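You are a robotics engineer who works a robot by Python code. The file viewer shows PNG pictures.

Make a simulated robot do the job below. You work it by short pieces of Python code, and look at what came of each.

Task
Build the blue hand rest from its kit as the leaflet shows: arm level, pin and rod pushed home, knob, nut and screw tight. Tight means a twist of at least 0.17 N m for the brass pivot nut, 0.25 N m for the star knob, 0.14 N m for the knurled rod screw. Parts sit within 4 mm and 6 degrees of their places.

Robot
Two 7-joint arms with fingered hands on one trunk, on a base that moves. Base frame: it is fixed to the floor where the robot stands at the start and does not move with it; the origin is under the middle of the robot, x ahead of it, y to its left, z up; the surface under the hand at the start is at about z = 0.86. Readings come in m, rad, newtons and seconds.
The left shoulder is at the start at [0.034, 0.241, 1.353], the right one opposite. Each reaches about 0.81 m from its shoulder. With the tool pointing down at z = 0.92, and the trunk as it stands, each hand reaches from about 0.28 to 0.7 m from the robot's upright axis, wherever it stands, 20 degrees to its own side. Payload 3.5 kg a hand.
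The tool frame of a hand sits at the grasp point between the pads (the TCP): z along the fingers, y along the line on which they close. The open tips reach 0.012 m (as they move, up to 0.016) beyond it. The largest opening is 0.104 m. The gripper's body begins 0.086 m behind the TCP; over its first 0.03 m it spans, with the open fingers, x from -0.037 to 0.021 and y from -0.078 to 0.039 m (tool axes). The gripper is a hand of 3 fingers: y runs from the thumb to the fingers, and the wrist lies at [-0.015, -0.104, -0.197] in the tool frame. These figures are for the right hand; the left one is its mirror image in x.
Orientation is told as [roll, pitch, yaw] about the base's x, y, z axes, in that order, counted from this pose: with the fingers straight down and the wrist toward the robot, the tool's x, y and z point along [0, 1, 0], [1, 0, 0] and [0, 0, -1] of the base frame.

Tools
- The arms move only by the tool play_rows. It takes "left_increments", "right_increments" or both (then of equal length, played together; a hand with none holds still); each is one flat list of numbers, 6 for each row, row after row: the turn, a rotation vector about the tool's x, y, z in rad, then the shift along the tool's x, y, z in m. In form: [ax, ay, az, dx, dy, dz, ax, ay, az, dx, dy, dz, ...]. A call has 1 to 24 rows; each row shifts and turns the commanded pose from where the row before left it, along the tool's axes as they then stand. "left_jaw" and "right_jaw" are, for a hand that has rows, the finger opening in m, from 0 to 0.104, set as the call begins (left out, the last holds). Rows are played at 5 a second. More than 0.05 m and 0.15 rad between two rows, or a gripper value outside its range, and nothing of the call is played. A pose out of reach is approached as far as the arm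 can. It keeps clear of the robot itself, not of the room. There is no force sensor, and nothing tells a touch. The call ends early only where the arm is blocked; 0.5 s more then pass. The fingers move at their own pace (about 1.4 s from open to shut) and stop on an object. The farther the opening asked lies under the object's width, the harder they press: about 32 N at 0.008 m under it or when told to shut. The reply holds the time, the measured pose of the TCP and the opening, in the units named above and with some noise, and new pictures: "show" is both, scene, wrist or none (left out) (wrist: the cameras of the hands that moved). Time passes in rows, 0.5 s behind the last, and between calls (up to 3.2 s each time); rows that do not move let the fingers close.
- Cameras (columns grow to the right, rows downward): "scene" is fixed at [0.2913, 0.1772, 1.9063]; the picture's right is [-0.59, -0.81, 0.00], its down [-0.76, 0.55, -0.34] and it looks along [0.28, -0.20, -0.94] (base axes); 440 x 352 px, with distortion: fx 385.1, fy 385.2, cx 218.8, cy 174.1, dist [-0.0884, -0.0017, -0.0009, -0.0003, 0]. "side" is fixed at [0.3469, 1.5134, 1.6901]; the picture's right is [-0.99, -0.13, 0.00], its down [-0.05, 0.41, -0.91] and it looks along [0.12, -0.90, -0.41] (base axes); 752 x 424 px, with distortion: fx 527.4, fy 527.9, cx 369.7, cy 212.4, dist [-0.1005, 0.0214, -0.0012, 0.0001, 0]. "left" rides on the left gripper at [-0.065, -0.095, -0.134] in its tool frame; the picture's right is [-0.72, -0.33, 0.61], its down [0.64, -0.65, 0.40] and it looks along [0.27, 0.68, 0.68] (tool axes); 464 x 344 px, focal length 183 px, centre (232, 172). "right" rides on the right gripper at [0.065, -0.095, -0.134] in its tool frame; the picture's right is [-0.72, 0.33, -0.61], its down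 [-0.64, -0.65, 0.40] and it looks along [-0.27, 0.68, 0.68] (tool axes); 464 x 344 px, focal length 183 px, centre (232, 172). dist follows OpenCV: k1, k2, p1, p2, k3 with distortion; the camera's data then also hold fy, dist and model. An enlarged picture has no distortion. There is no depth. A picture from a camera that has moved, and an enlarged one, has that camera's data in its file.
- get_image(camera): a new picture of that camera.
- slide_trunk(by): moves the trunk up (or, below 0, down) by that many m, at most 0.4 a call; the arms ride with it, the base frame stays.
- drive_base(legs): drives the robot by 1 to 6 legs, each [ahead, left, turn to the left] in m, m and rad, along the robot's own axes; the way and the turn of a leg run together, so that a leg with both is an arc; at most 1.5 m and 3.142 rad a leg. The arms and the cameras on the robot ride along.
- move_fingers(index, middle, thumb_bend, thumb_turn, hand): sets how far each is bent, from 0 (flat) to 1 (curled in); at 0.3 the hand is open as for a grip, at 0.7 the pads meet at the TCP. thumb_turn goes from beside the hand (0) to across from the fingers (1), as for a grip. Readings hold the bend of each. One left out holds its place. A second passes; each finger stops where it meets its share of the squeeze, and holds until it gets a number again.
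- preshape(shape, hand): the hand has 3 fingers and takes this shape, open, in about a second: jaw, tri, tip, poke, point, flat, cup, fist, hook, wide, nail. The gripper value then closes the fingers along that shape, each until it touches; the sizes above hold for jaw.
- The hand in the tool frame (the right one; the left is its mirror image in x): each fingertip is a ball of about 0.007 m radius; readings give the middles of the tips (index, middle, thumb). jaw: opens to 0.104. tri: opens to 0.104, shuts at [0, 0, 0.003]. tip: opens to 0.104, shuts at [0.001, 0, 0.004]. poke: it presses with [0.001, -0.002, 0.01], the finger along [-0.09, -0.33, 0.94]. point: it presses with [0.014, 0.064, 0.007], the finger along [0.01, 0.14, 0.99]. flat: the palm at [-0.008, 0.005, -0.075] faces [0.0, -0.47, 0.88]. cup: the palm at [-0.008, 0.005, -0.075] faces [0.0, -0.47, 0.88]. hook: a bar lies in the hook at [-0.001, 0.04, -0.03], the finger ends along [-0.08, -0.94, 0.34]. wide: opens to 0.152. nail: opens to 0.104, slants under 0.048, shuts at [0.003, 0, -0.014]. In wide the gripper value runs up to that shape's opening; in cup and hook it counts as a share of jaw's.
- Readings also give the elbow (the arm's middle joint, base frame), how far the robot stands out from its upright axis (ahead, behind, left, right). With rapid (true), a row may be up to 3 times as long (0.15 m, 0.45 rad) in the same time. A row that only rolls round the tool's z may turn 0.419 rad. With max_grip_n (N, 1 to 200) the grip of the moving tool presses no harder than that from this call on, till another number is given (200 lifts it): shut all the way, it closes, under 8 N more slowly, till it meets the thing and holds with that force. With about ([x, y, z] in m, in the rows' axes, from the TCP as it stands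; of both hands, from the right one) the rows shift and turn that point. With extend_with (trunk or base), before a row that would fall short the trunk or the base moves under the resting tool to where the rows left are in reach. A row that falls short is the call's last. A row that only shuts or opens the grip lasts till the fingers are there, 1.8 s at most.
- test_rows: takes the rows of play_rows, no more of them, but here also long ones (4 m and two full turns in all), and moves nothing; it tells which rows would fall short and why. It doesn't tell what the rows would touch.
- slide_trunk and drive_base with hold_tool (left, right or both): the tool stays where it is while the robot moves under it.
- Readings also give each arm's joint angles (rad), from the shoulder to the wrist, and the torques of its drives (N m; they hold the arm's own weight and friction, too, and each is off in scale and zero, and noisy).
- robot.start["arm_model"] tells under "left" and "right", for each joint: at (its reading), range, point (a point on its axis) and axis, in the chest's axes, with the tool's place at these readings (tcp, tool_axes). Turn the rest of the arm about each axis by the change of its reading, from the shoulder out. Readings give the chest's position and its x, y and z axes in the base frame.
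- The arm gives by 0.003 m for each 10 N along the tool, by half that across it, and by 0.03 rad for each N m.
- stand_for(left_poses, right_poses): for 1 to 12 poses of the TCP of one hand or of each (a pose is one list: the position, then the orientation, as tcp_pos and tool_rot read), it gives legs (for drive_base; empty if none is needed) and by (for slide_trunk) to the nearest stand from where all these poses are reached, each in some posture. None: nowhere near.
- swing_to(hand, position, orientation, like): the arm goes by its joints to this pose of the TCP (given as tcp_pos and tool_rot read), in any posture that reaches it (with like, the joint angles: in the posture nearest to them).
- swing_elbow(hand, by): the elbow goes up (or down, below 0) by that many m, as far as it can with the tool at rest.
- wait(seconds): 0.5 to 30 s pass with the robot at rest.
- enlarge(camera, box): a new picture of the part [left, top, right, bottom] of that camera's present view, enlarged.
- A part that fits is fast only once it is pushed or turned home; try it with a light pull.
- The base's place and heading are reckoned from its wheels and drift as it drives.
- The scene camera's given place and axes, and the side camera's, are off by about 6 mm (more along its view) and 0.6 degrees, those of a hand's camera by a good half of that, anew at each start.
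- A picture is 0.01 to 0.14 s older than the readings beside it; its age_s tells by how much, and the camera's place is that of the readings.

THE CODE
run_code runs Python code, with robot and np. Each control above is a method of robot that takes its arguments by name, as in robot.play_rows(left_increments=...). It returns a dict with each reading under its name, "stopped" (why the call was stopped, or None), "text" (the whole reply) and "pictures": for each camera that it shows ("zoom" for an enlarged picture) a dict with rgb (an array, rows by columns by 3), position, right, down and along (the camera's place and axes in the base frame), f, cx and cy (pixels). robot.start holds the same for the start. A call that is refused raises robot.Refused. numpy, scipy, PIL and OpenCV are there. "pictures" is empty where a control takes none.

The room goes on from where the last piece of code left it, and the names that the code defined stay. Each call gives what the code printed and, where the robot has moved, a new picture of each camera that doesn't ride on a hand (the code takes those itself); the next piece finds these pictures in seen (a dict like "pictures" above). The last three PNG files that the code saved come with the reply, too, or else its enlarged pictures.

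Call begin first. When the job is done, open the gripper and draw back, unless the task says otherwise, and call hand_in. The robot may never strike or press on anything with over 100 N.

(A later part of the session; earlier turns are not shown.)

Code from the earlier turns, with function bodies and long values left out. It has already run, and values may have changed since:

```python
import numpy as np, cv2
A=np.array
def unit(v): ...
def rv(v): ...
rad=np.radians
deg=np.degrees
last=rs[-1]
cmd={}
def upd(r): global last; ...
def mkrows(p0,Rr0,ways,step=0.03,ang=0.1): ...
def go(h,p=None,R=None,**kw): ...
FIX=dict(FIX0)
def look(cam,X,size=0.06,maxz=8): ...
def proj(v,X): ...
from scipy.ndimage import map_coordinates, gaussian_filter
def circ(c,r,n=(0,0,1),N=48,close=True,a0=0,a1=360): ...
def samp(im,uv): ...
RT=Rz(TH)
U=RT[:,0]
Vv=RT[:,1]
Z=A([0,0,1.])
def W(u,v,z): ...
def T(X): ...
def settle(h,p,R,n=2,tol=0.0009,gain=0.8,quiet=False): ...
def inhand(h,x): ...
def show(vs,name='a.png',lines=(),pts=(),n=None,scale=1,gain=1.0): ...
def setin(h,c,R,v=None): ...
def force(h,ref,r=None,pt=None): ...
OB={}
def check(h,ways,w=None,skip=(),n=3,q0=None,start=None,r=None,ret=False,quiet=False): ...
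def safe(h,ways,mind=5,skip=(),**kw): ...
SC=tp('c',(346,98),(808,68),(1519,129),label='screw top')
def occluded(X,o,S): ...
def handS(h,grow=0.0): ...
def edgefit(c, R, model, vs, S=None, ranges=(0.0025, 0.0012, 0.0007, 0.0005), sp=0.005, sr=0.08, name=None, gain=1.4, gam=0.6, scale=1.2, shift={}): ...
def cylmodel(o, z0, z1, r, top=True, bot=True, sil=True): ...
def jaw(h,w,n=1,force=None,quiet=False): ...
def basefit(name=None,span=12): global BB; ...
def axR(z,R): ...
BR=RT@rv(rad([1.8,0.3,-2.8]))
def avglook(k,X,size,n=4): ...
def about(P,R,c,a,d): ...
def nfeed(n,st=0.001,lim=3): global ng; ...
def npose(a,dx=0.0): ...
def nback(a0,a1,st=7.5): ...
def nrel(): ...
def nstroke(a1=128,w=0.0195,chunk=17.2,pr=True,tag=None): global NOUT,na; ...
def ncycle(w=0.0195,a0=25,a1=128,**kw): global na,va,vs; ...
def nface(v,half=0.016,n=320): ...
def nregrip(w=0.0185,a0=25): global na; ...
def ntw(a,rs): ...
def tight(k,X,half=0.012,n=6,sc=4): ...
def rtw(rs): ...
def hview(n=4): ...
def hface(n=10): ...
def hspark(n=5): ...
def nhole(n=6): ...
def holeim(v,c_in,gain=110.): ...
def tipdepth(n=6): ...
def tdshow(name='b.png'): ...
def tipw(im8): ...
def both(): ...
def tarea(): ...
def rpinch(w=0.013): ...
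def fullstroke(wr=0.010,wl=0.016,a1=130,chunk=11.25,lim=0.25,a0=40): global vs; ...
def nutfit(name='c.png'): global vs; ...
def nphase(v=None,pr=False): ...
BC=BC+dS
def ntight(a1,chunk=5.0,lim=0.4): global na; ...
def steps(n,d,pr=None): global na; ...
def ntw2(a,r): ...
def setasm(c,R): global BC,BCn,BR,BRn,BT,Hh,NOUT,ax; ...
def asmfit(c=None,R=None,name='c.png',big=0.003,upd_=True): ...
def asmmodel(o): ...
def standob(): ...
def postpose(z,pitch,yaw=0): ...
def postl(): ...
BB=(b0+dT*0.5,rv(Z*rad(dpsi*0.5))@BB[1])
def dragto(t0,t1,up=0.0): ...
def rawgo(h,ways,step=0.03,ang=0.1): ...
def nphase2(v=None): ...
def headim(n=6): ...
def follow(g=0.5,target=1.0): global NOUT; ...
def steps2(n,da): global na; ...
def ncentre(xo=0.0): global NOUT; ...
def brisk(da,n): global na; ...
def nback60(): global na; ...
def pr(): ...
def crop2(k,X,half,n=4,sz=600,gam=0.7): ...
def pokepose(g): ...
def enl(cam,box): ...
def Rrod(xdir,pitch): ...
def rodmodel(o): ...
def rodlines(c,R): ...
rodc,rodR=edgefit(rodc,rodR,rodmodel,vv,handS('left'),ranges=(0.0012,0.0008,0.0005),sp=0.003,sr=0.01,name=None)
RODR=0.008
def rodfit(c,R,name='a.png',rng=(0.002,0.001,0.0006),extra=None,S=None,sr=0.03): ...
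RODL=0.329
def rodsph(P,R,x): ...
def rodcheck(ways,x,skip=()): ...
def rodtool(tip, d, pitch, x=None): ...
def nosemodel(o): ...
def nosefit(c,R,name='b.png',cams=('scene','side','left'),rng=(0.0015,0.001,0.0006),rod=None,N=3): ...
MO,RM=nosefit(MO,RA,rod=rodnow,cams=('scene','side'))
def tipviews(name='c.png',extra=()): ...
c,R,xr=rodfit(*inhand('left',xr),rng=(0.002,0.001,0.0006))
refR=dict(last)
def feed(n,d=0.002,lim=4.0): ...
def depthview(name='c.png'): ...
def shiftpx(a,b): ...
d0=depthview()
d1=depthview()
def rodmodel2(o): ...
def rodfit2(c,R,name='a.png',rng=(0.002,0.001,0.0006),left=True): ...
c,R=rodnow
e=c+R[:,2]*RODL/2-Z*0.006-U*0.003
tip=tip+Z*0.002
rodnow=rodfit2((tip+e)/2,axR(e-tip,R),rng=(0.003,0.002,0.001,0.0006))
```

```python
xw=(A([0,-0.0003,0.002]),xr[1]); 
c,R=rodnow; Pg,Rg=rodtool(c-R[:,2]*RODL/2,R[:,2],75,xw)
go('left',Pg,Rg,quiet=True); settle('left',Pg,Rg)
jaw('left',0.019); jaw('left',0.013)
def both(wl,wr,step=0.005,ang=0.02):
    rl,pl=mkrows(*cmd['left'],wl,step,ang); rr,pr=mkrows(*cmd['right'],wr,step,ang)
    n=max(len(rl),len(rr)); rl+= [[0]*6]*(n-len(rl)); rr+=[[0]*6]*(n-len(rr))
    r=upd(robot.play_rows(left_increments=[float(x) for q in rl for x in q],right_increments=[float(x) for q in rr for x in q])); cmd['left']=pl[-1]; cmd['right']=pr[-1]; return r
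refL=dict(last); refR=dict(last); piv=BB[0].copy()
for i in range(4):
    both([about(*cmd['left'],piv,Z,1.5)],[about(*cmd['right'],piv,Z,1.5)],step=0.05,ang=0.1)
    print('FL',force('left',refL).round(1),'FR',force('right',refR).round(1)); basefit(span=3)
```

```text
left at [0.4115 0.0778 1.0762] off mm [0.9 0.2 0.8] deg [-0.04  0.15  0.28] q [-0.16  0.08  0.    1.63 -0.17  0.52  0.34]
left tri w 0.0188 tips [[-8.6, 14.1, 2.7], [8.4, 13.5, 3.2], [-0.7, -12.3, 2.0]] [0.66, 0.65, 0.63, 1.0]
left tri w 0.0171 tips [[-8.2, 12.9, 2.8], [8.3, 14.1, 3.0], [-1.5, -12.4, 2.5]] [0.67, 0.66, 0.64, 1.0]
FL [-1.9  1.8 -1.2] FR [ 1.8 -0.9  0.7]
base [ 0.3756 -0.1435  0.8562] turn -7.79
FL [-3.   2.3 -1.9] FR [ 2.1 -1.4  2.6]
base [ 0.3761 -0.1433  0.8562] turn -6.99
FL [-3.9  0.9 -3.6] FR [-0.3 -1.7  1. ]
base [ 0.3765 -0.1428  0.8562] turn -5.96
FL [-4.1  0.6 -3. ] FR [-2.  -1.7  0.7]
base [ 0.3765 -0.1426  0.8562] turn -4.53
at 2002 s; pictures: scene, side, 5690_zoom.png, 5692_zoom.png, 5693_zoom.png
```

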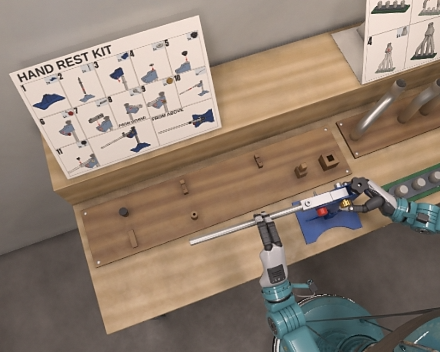

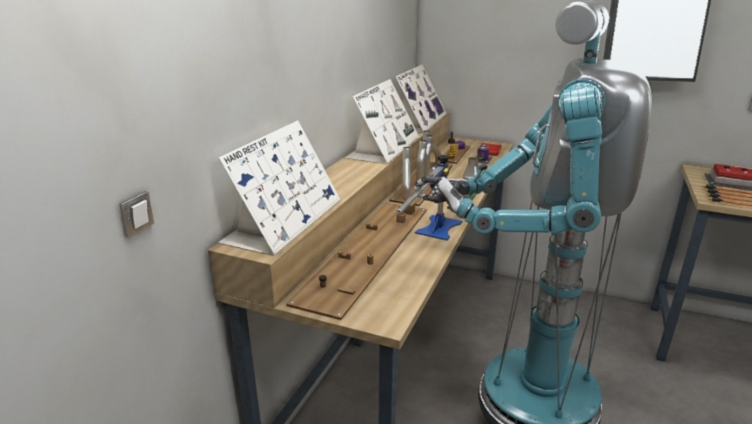

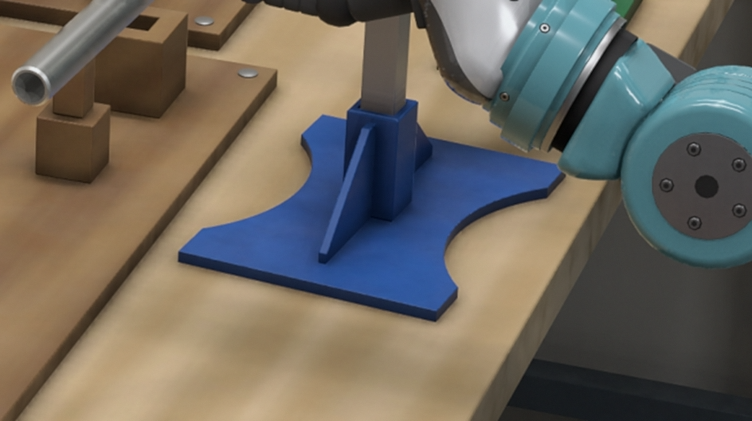

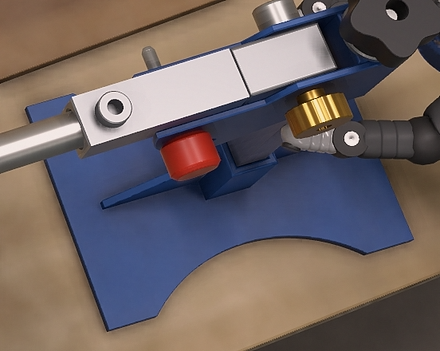

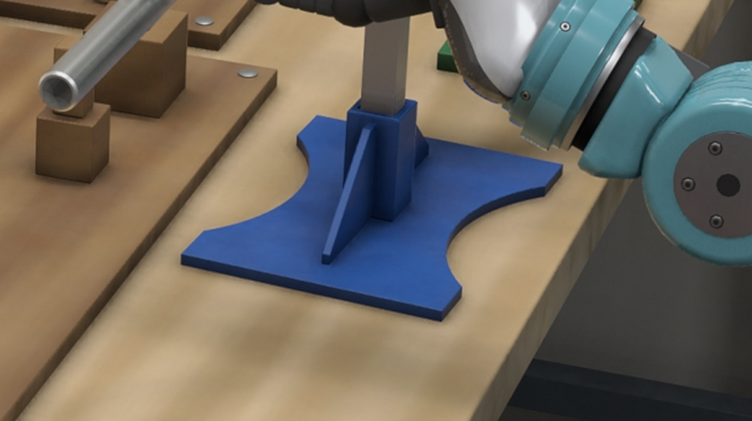

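```python
skipS=('post','brk','nose','socket','rib','knobtop','armover','armtop','nuton','bolthead','pinhead','pintip','base')
d=check('right',[about(*cmd['right'],piv,Z,3.0)],skip=skipS); d2=check('left',[about(*cmd['left'],piv,Z,3.0)],skip=skipS)
if min(d,d2)>10:
    for i in range(2):
        sh=W(-0.0012,-0.0003,0)
        a=about(*cmd['left'],piv,Z,1.4); b=about(*cmd['right'],piv,Z,1.4); piv=piv+sh
        both([(a[0]+sh,a[1])],[(b[0]+sh,b[1])],step=0.05,ang=0.1)
        print('FL',force('left',refL).round(1),'FR',force('right',refR).round(1)); basefit(span=3,name='b.png')
```

```text
clear [(31, ('flange', 'green'), '1/1'), (36, ('wrist', 'green'), '1/1'), (44, ('fore', 'green'), '1/1')] ik err 0.0 q [ 0.51  0.45 -1.26  1.15  0.51  0.53  1.71]
clear [(160, ('cam', 'apron'), '1/1'), (160, ('cam', 'table'), '1/1'), (167, ('wrist', 'apron'), '1/1')] ik err 0.0 q [-0.28 -0.09  0.07  1.74 -0.19  0.54  0.2 ]
FL [-5.3 -2.  -3.5] FR [-1.4 -2.2  1.7]
base [ 0.3756 -0.14    0.8572] turn -3.25
FL [-4.8 -3.3 -4. ] FR [-3.6 -4.   1.1]
base [ 0.3747 -0.1425  0.8562] turn -1.9
at 2003 s; pictures: scene, side, b.png
```

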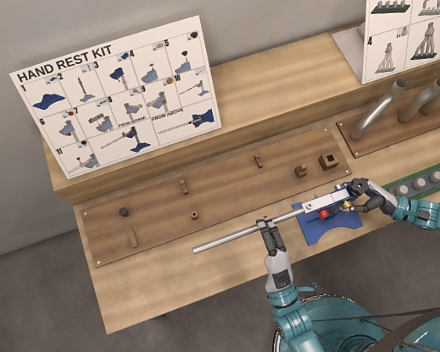

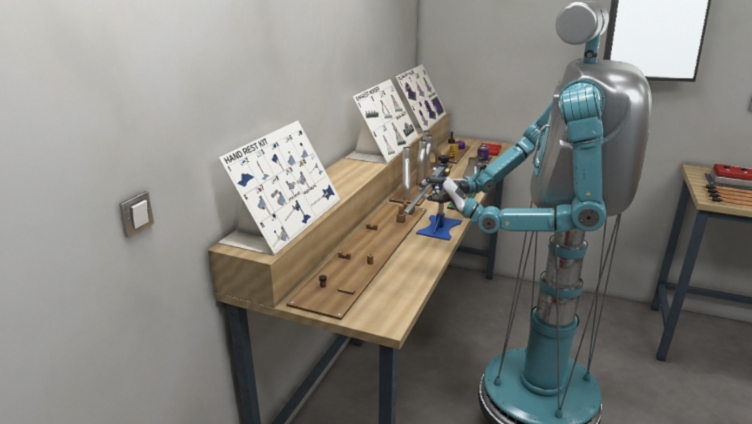

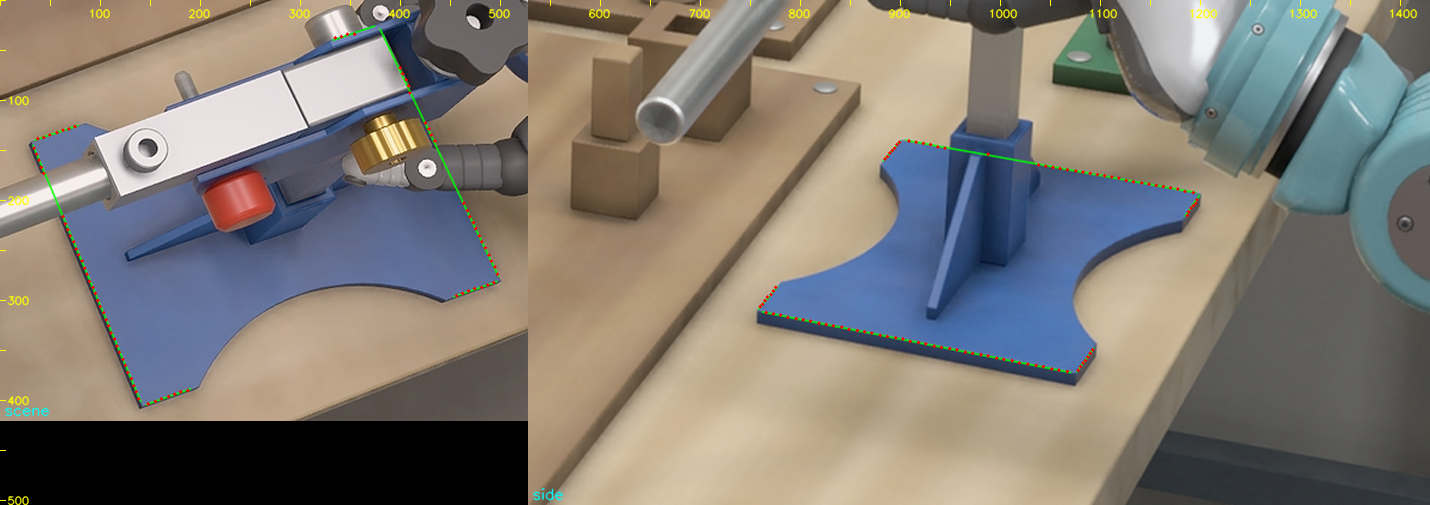

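```python
both([about(*cmd['left'],piv,Z,-0.7)],[about(*cmd['right'],piv,Z,-0.7)],step=0.05,ang=0.1)
c,Q=inhand('left',xr); dA=Q[:,2].copy(); refL=dict(last)
for i in range(2):
    P,R=cmd['left']; go('left',P-dA*0.001,quiet=True); print('FL',force('left',refL).round(1))
rodnow=inhand('left',xr)
jaw('left',0.022); jaw('left',0.045)
P,R=cmd['left']; go('left',P-R[:,2]*0.06,step=0.015)
jaw('right',0.02); jaw('right',0.05)
P,R=cmd['right']; go('right',P-R[:,2]*0.04,step=0.015)
D=rv(Z*rad(8.1)); setasm(piv+D@(BC-W(0.3755,-0.1435,0.8562)),D@BR)
basefit(span=2); asmfit(big=0.003)
MO,RM=nosefit(piv+D@(MO-W(0.3755,-0.1435,0.8562)),D@RM,cams=('scene','side'),rng=(0.003,0.0015,0.001,0.0006),rod=rodnow)
rodnow=rodfit2(*rodnow,rng=(0.004,0.002,0.001,0.0006),left=False)
print('rod end in mouth frame',(RM.T@(rodnow[0]+rodnow[1][:,2]*RODL/2-MO)*1000).round(1))
```

```text
FL [-0.4 -1.3 -0.4]
FL [-0.5 -2.5 -0.3]
left tri w 0.0222 tips [[-9.2, 16.1, 4.2], [8.8, 18.4, 4.3], [0.4, -18.5, 3.4]] [0.62, 0.62, 0.61, 1.0]
left cmd off record by mm [-0.6 -0.4  0.2] deg [-0.06  0.02  0.01]
left tri w 0.0441 tips [[-9.5, 28.4, 4.4], [9.4, 30.4, 3.4], [0.8, -30.1, 3.5]] [0.53, 0.53, 0.54, 1.0]
left cmd off record by mm [ 0.2 -0.5 -0.5] deg [ 0.06 -0.06 -0.02]
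left t 2009.1 p [ 0.3285 -0.0043  1.0926] rpy [-13.4 -74.7  -3. ] err mm [-0.2  0.9  1.9] deg [0.15 0.1  0.14] w 0.0441 q [-0.48 -0.01  0.01  1.93 -0.03  0.54  0.09]
right jaw w 0.0188 tips [[5.8, 17.4, 3.5], [-10.7, 16.6, 4.0], [-0.4, -15.1, 3.0]] [0.62, 0.62, 0.64, 1.0]
right cmd off record by mm [-0.1 -0.6 -0.3] deg [-0.03  0.03 -0.01]
right jaw w 0.0495 tips [[6.1, 32.1, 3.8], [-10.6, 32.3, 3.9], [-0.7, -32.6, 3.3]] [0.51, 0.51, 0.51, 1.0]
right t 2012.5 p [ 0.3076 -0.2767  0.9826] rpy [ 86.5  -0.6 -16.5] err mm [-2.  -0.5 -1.1] deg [0.01 0.08 0.18] w 0.0496 q [ 0.49  0.56 -1.26  1.2   0.5   0.57  1.74]
BC [ 0.3728 -0.1418  1.0963] rot [ 1.26 -0.54 -1.37]
base [ 0.3746 -0.1426  0.8561] turn -1.89
BC [ 0.374  -0.1406  1.0972] rot [-1.55 -0.27 -2.39]
mouth [ 0.3771 -0.0119  1.0791] dir [-0.0488  0.9988 -0.0083] up [-0.084  0.004  0.996]
rod [0.3821 0.0819 1.0766] [ 0.0159  0.9995 -0.029 ] end [0.3847 0.2463 1.0719]
rod end in mouth frame [ 19.6 257.6  -6.8]
at 2013 s; pictures: scene, side, c.png, b.png, a.png
```

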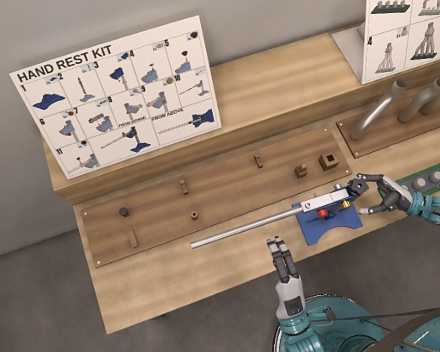

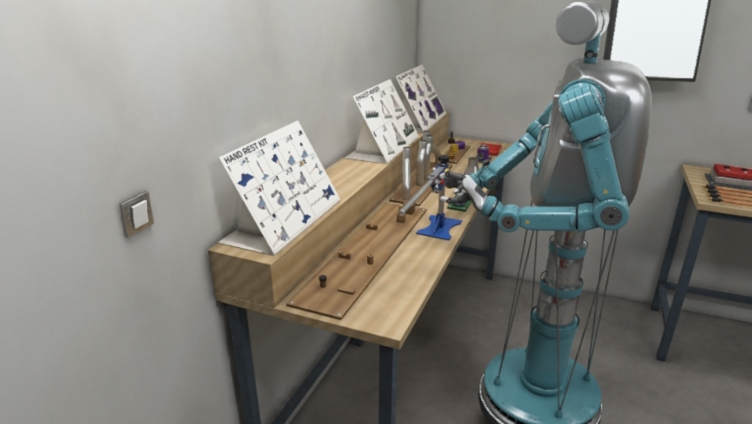

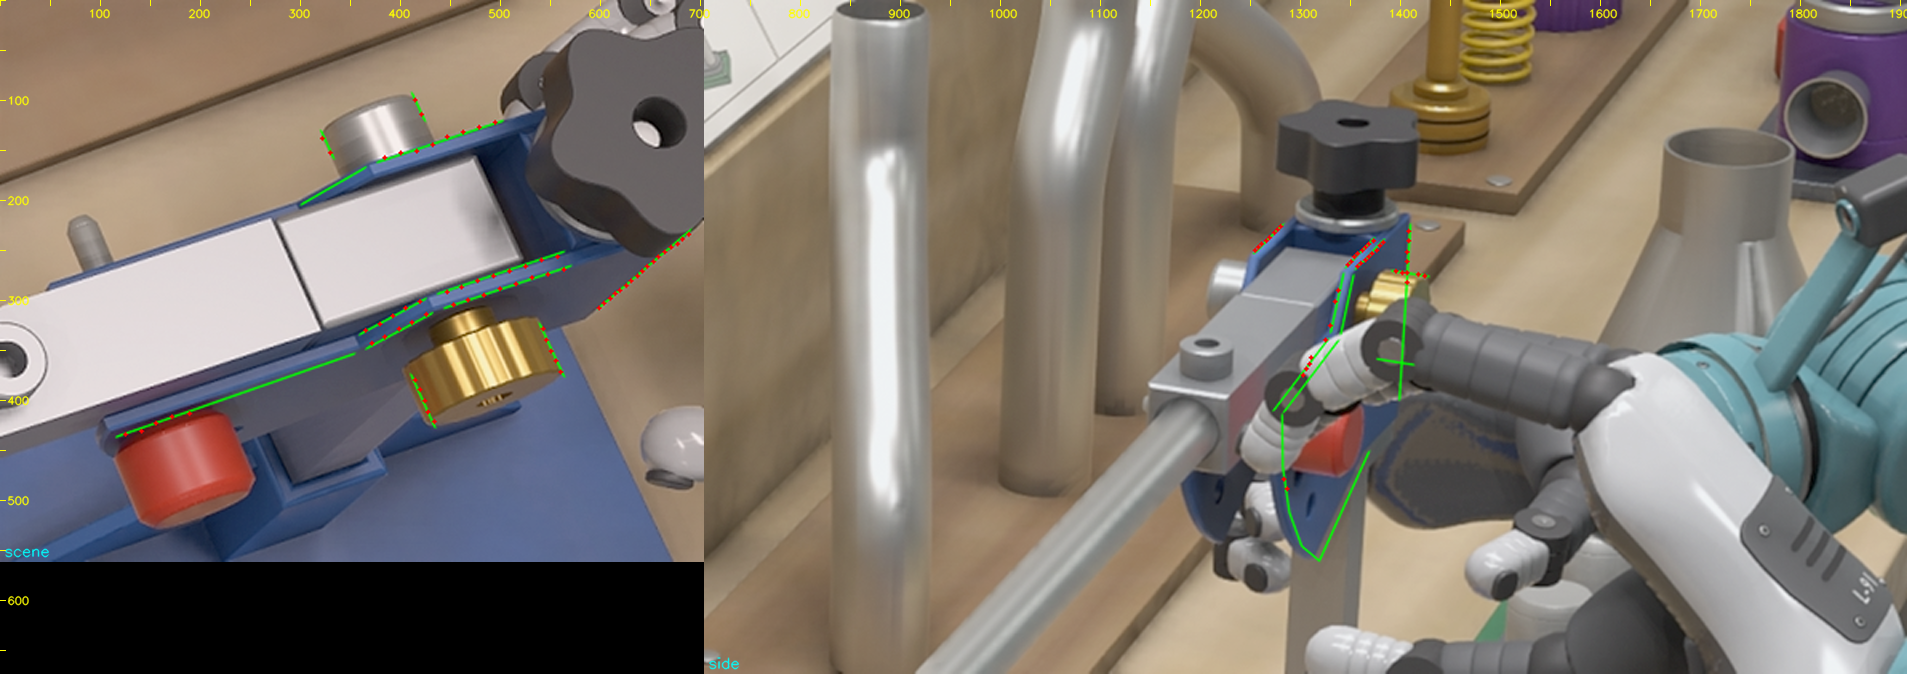

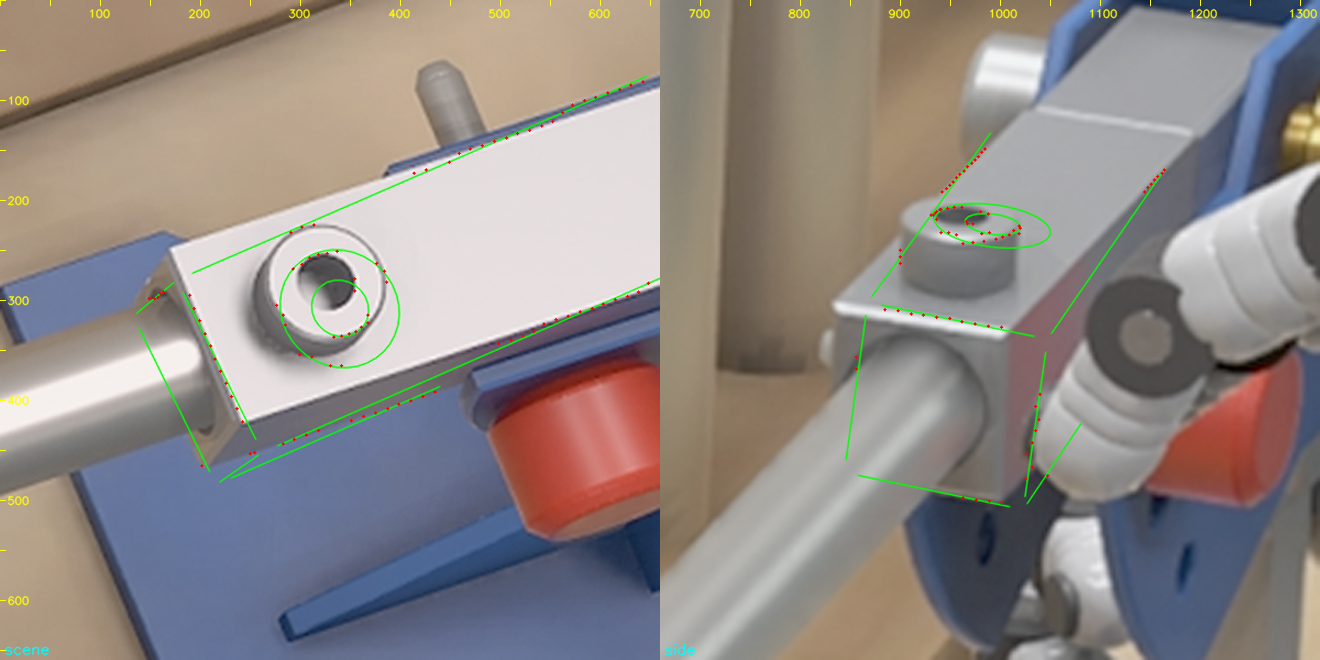

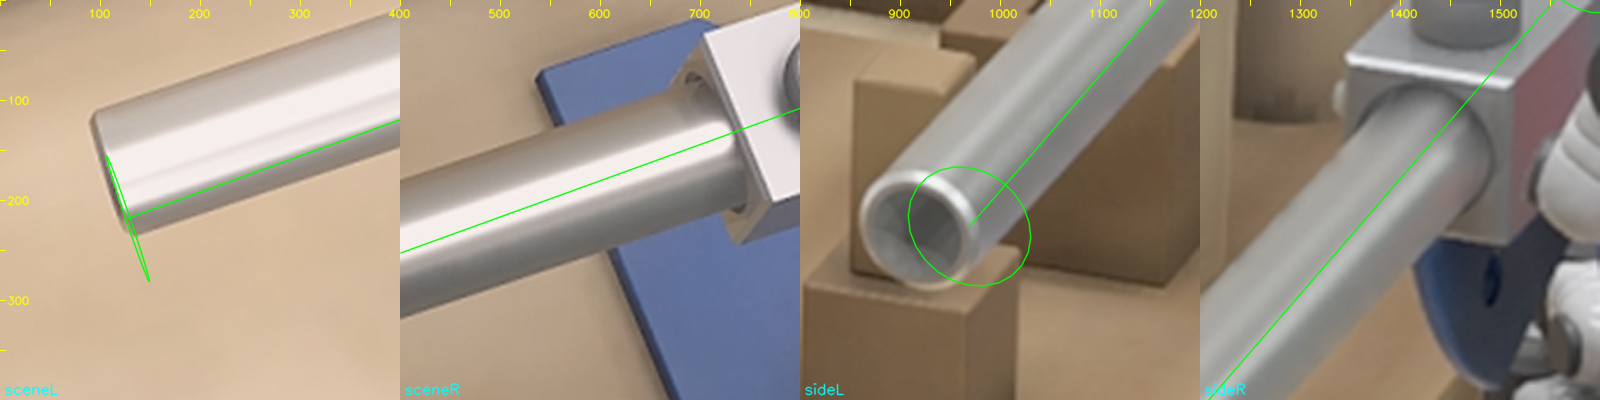

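```python
OB['rodon']=(A([0.386,0.117,1.074]),A([0.016,0.131,0.014]))
P,R=cmd['left']; ways=[(W(0.26,0.20,1.10),R),(W(0.28,0.33,1.12),Rrod(Vv,40))]
safe('left',ways,15)
P,R=cmd['right']; ways=[(P-R[:,2]*0.03+Z*0.03,R),(W(0.33,-0.27,1.10),R),(W(0.24,-0.27,1.22),R)]
safe('right',ways,12)
R0_=RT@rv(rad(A([0.5,-0.5,-2.4])))
setasm(W(0.374,-0.141,1.0966),R0_); asmfit(big=0.002)
MO,RM=nosefit(W(0.3803,-0.012,1.079),RT@rv(rad(A([-1.0,0,-2.5]))),cams=('scene','side'),rng=(0.0015,0.001,0.0006),rod=rodnow)
e=W(0.3913,0.246,1.069); d=unit(e-MO); rodnow=rodfit2(e-d*RODL/2,axR(d,rodR),rng=(0.002,0.001,0.0006),left=False)
print('rod end in mouth frame',(RM.T@(rodnow[0]+rodnow[1][:,2]*RODL/2-MO)*1000).round(1))
standob()
```

```text
clear [(50, ('fingers', 'rodon'), '1/14'), (110, ('fingers', 'armover'), '1/14'), (124, ('palm', 'rodon'), '1/14')] ik err 0.0 q [-0.98  0.83  0.66  2.13  0.37 -0.06  0.64]
left t 2015.3 p [0.3587 0.2483 1.1201] rpy [ -0.4 -40.1 -15.2] err mm [2.6 2.5 0.1] deg [-0.32 -0.02 -0.36] w 0.0442 q [-0.99  0.85  0.66  2.12  0.39 -0.04  0.64]
clear [(36, ('fingers', 'brk'), '1/17'), (38, ('fingers', 'post'), '1/17'), (43, ('flange', 'green'), '1/17')] ik err 0.0 q [-0.3   1.28 -0.35  2.43  1.15  0.16  1.24]
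right t 2018.0 p [ 0.1603 -0.3222  1.2179] rpy [ 86.4  -0.5 -16.5] err mm [-1.2  0.9 -2.1] deg [-0.07  0.23  0.17] w 0.0496 q [-0.29  1.28 -0.37  2.42  1.15  0.17  1.24]
BC [ 0.374  -0.141   1.0966] rot [ 0.5 -0.5 -2.4]
BC [ 0.3735 -0.1403  1.0963] rot [ 1.37 -0.4  -3.11]
mouth [ 0.3802 -0.0123  1.0792] dir [ 0.053   0.9977 -0.0432] up [0.001 0.043 0.999]
rod [0.3839 0.0827 1.0763] [ 0.0418  0.9985 -0.0353] end [0.3907 0.2469 1.0705]
rod end in mouth frame [ -3.2 259.6   2.5]
at 2018 s; pictures: scene, side, c.png, b.png, a.png
```

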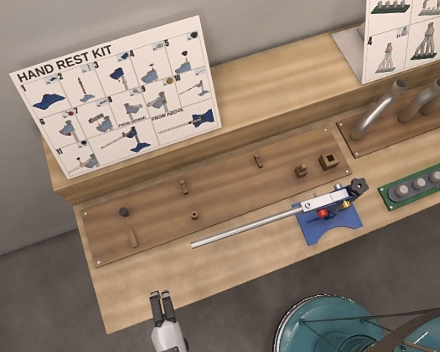

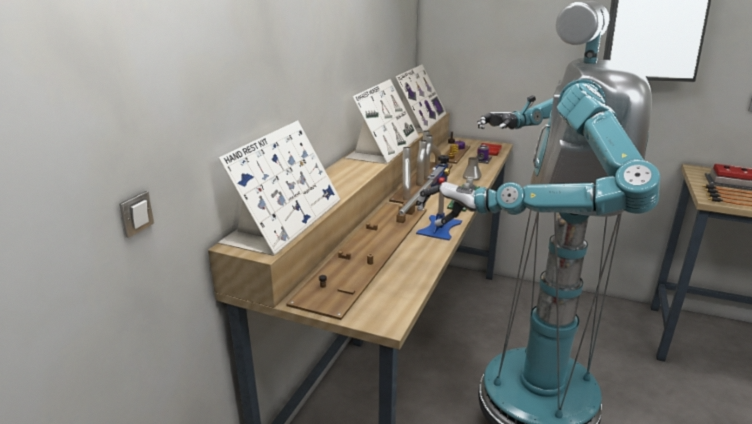

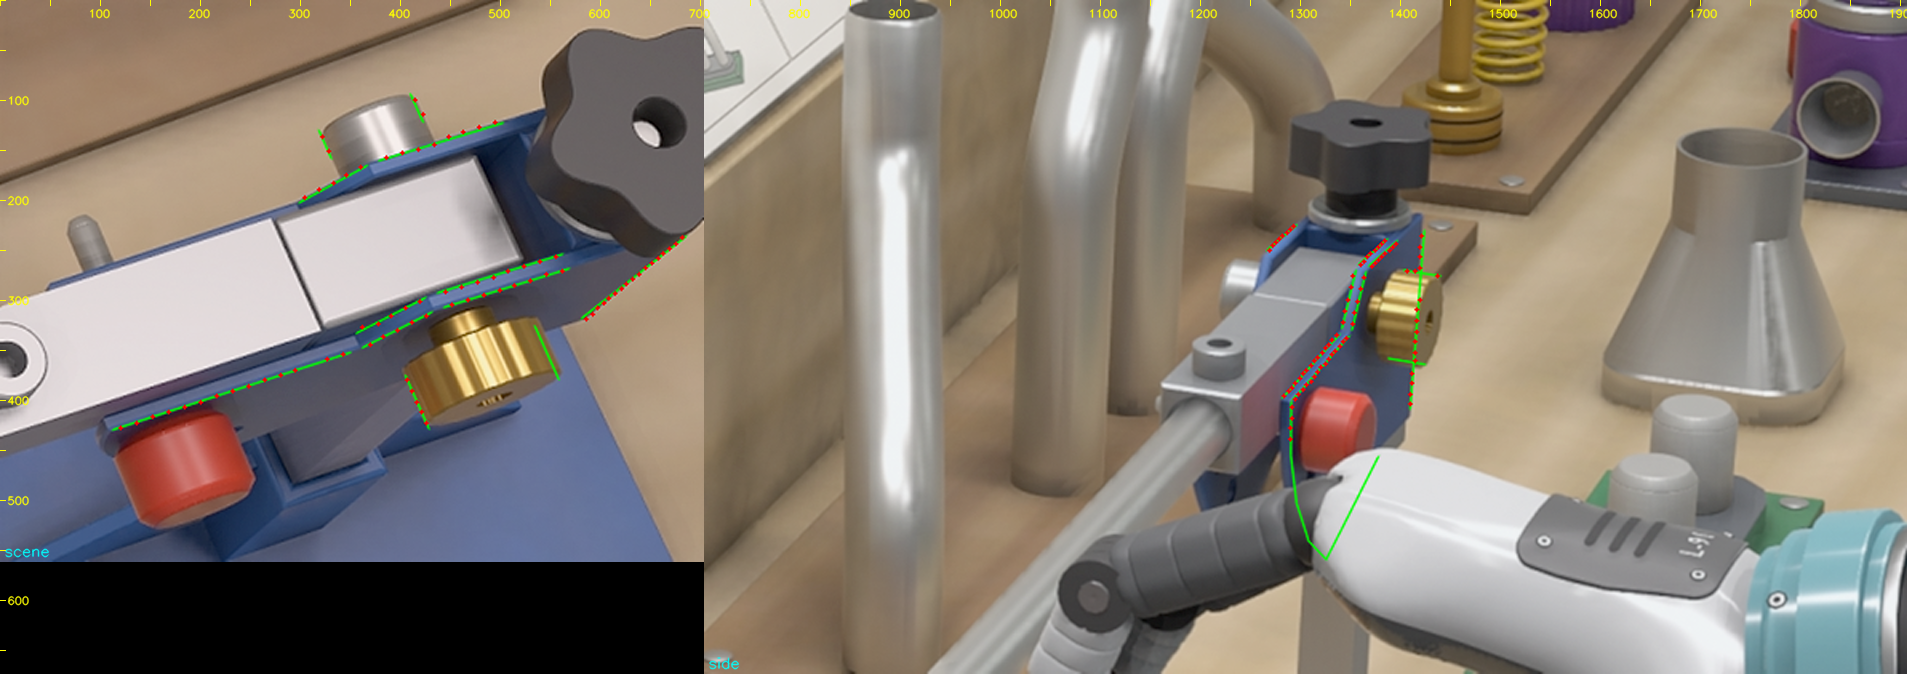

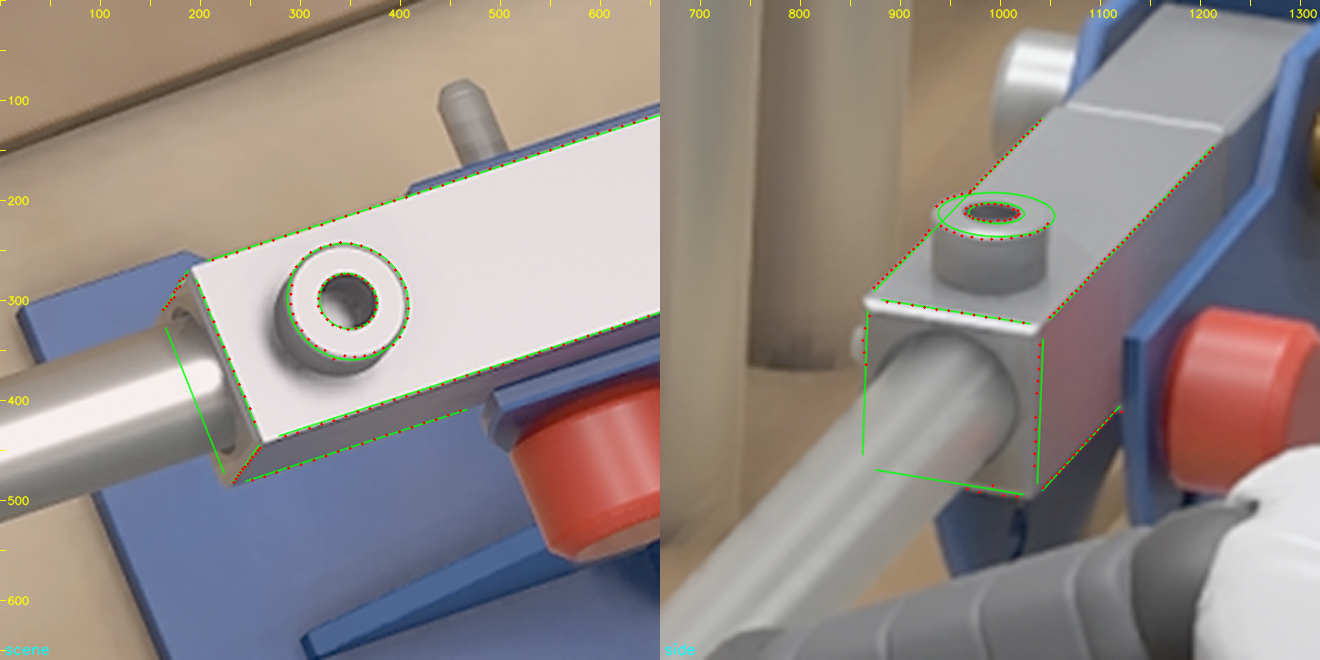

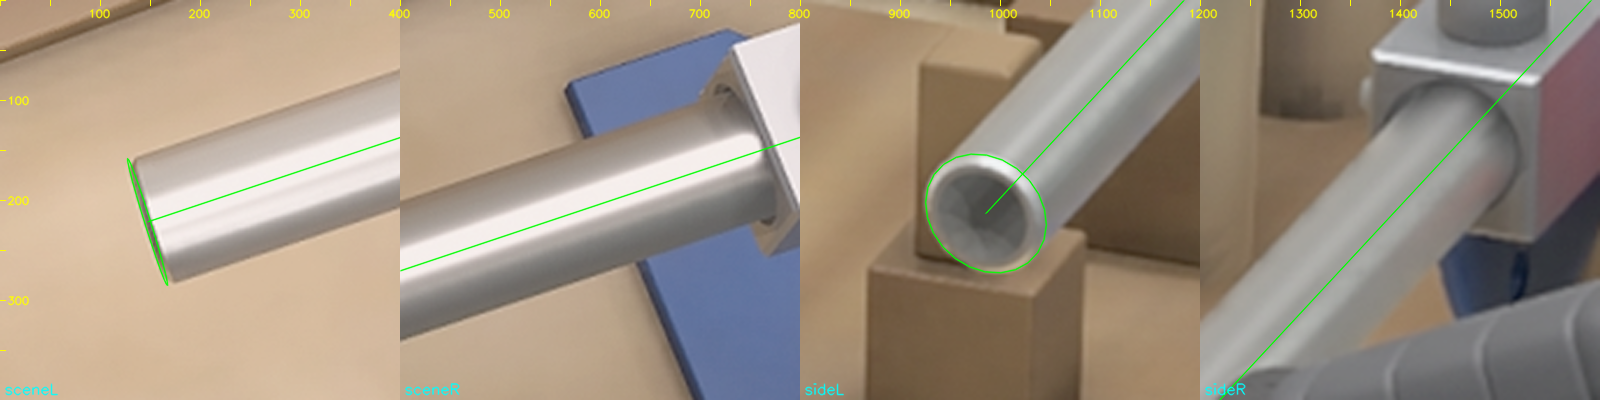

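```python
jaw('left',0.003); tp_=A(last['left_fingertips']); ball=tp_[0].copy(); print(ball)
c,R=rodnow; dR=R[:,2].copy(); e0=c+dR*(RODL/2-0.0007)
Rg=Rrod(dR,60)
def endpose(g): return (e0+dR*(g+0.004)-Rg@ball,Rg)
ways=[(W(0.34,0.31,1.09),Rg),endpose(0.02)]
safe('left',ways,8); settle('left',*endpose(0.02))
go('left',cmd['left'][0]-dR*0.014,step=0.007)
def edgeat(v,X,d,off,span=0.004,wd=0.003):
    # place of the strongest edge along d near X (mm), averaged across 'off'
    ts=np.arange(-span,span,0.00005); prof=np.mean([samp(v['rgb'].astype(np.float32).mean(2),proj(v,X+np.outer(ts,d)+off*s)) for s in np.linspace(-wd,wd,13)],0)
    g=np.abs(np.gradient(gaussian_filter(prof,4))); return ts[g.argmax()]*1000
def rodout(show_=None):
    Xe=e0+Z*0.005; Xm=MO+RM[:,2]*0.011; a=crop2('scene',Xe,0.018,3,450); b=crop2('scene',Xm,0.018,3,450)
    s1=edgeat(a,Xe,dR,RM[:,0],wd=0.002); s2=edgeat(b,Xm,dR,RM[:,0],wd=0.007)
    if show_: show({'end':a,'mouth':b,'side':crop2('side',e0,0.025,2,450)},show_,pts=[Xe+dR*s1/1000,Xm+dR*s2/1000])
    return round(s1,2),round(s2,2),round(s1-s2,2)
print(rodout('a.png'))
```

```text
left tri w 0.0047 tips [[-8.2, 9.4, 3.6], [9.4, 9.3, 3.9], [-0.7, -9.8, 2.7]] [0.69, 0.69, 0.68, 1.0]
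[-0.0082  0.0094  0.0036]
clear [(13, ('fingers', 'rodon'), '8/8'), (52, ('palm', 'rodon'), '8/8'), (109, ('flange', 'rodon'), '8/8')] ik err 0.0 q [-0.31  0.57  0.15  1.66  0.2   0.32  0.43]
left t 2022.1 p [0.4434 0.1673 1.0637] rpy [ -4.1 -59.8 -13.9] err mm [ 0.  -1.7  0.7] deg [-0.01  0.13  0.04] w 0.0033 q [-0.31  0.57  0.15  1.67  0.21  0.31  0.43]
left at [0.3837 0.2793 1.0642] off mm [-0.6  0.9  1.2] deg [-0.08  0.12  0.03] q [-0.31  0.58  0.15  1.67  0.21  0.32  0.43]
left t 2024.1 p [0.4379 0.1559 1.0634] rpy [ -4.5 -60.1 -13.6] err mm [-0.9 -0.6 -0.6] deg [-0.27  0.14  0.01] w 0.0033 q [-0.31  0.54  0.15  1.7   0.2   0.3   0.4 ]
(np.float64(0.15), np.float64(-0.1), np.float64(0.25))
at 2024 s; pictures: scene, side, a.png
```

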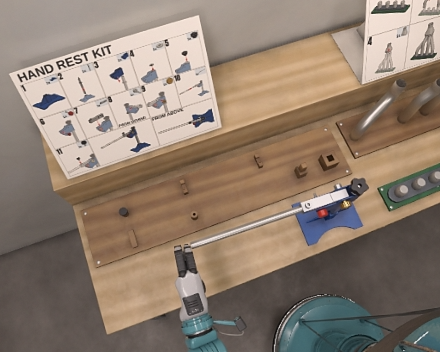

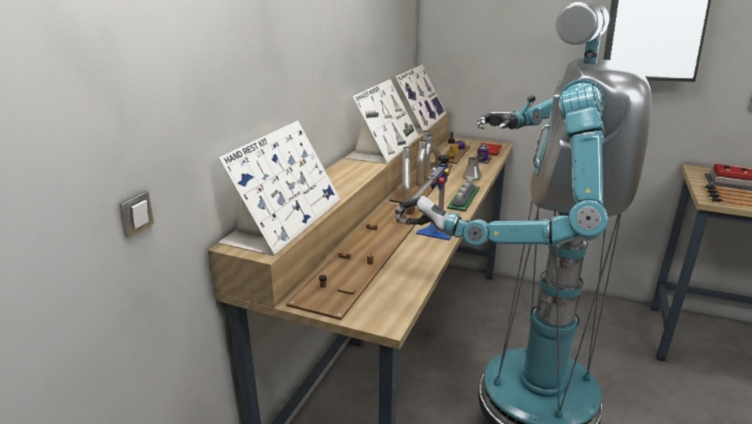

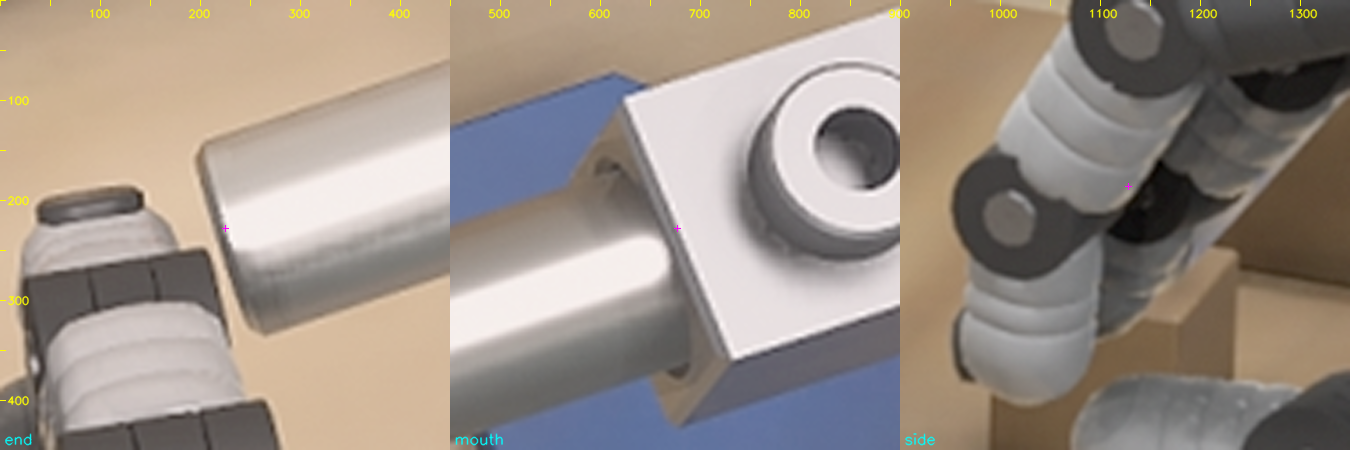

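```python
refL=dict(last)
for i in range(11):
    go('left',cmd['left'][0]-dR*0.001,quiet=True); s=rodout(); f=RM.T@RT@force('left',refL); print(i,[float(x) for x in s],f.round(1))
    if s[1]<-1.0 or f[1]<-4: break
rodout('a.png')
```

```text
0 [0.15, -0.1, 0.25] [-0.9 -0.5 -0.2]
1 [0.1, -0.1, 0.2] [ 1.8 -0.7 -0.7]
2 [0.05, -0.1, 0.15] [-1.5 -0.9 -0.3]
3 [-0.2, -0.2, 0.0] [ 1.2 -2.  -1.1]
4 [-1.05, -0.3, -0.75] [-1.3 -2.9 -0.5]
5 [-1.6, -1.0, -0.6] [-1.  -2.6 -0.5]
6 [-2.25, -1.6, -0.65] [-1.1 -4.9 -1.5]
at 2028 s; pictures: scene, side, a.png
```

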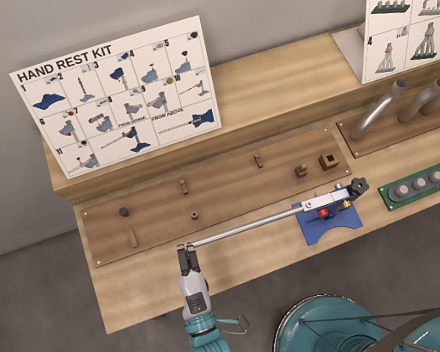

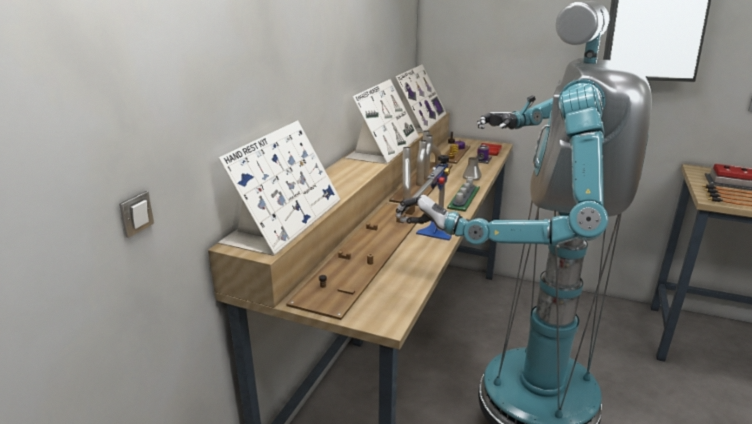

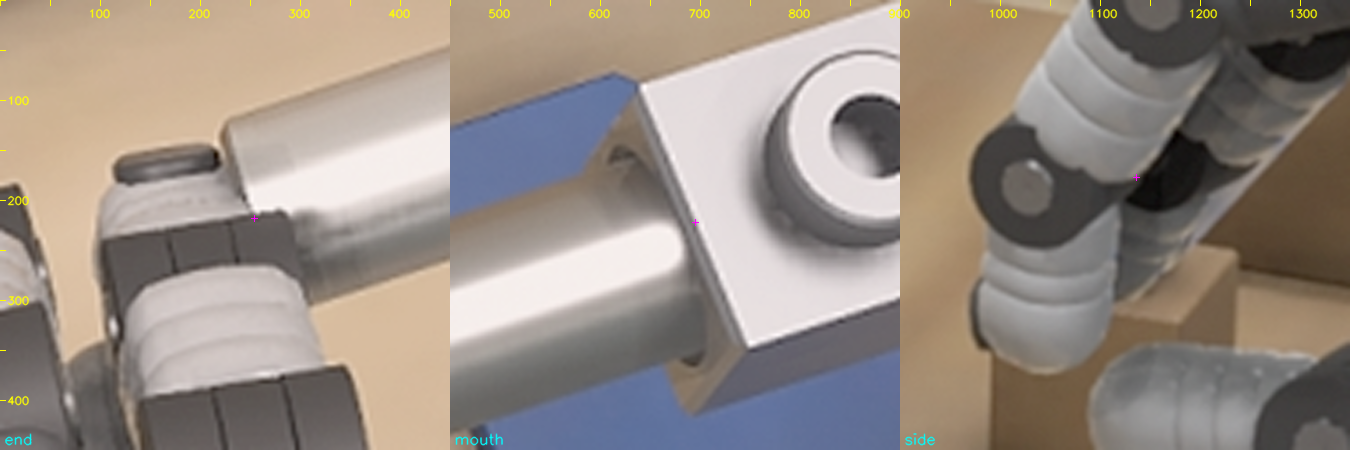

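```python
go('left',cmd['left'][0]+dR*0.006,step=0.001,quiet=True); go('left',cmd['left'][0]+dR*0.03,step=0.015,quiet=True)
print(rodout('b.png'))
vv={k:crop2(k,SC-Z*0.01,0.025,4,600) for k in ('scene','side')}
v=look('left',SC,0.06)
if v is not None: vv['left']=avglook('left',SC-Z*0.01,0.05,3)
show(vv,'a.png',lines=[circ(SC,0.0115)]); print(T(SC),OB['screw'])
```

```text
(np.float64(-0.85), np.float64(-0.1), np.float64(-0.75))
[0.577  0.3904 0.8925] (array([0.577 , 0.3905, 0.8765]), array([0.012 , 0.0115, 0.0165]))
at 2030 s; pictures: scene, side, b.png, a.png
```

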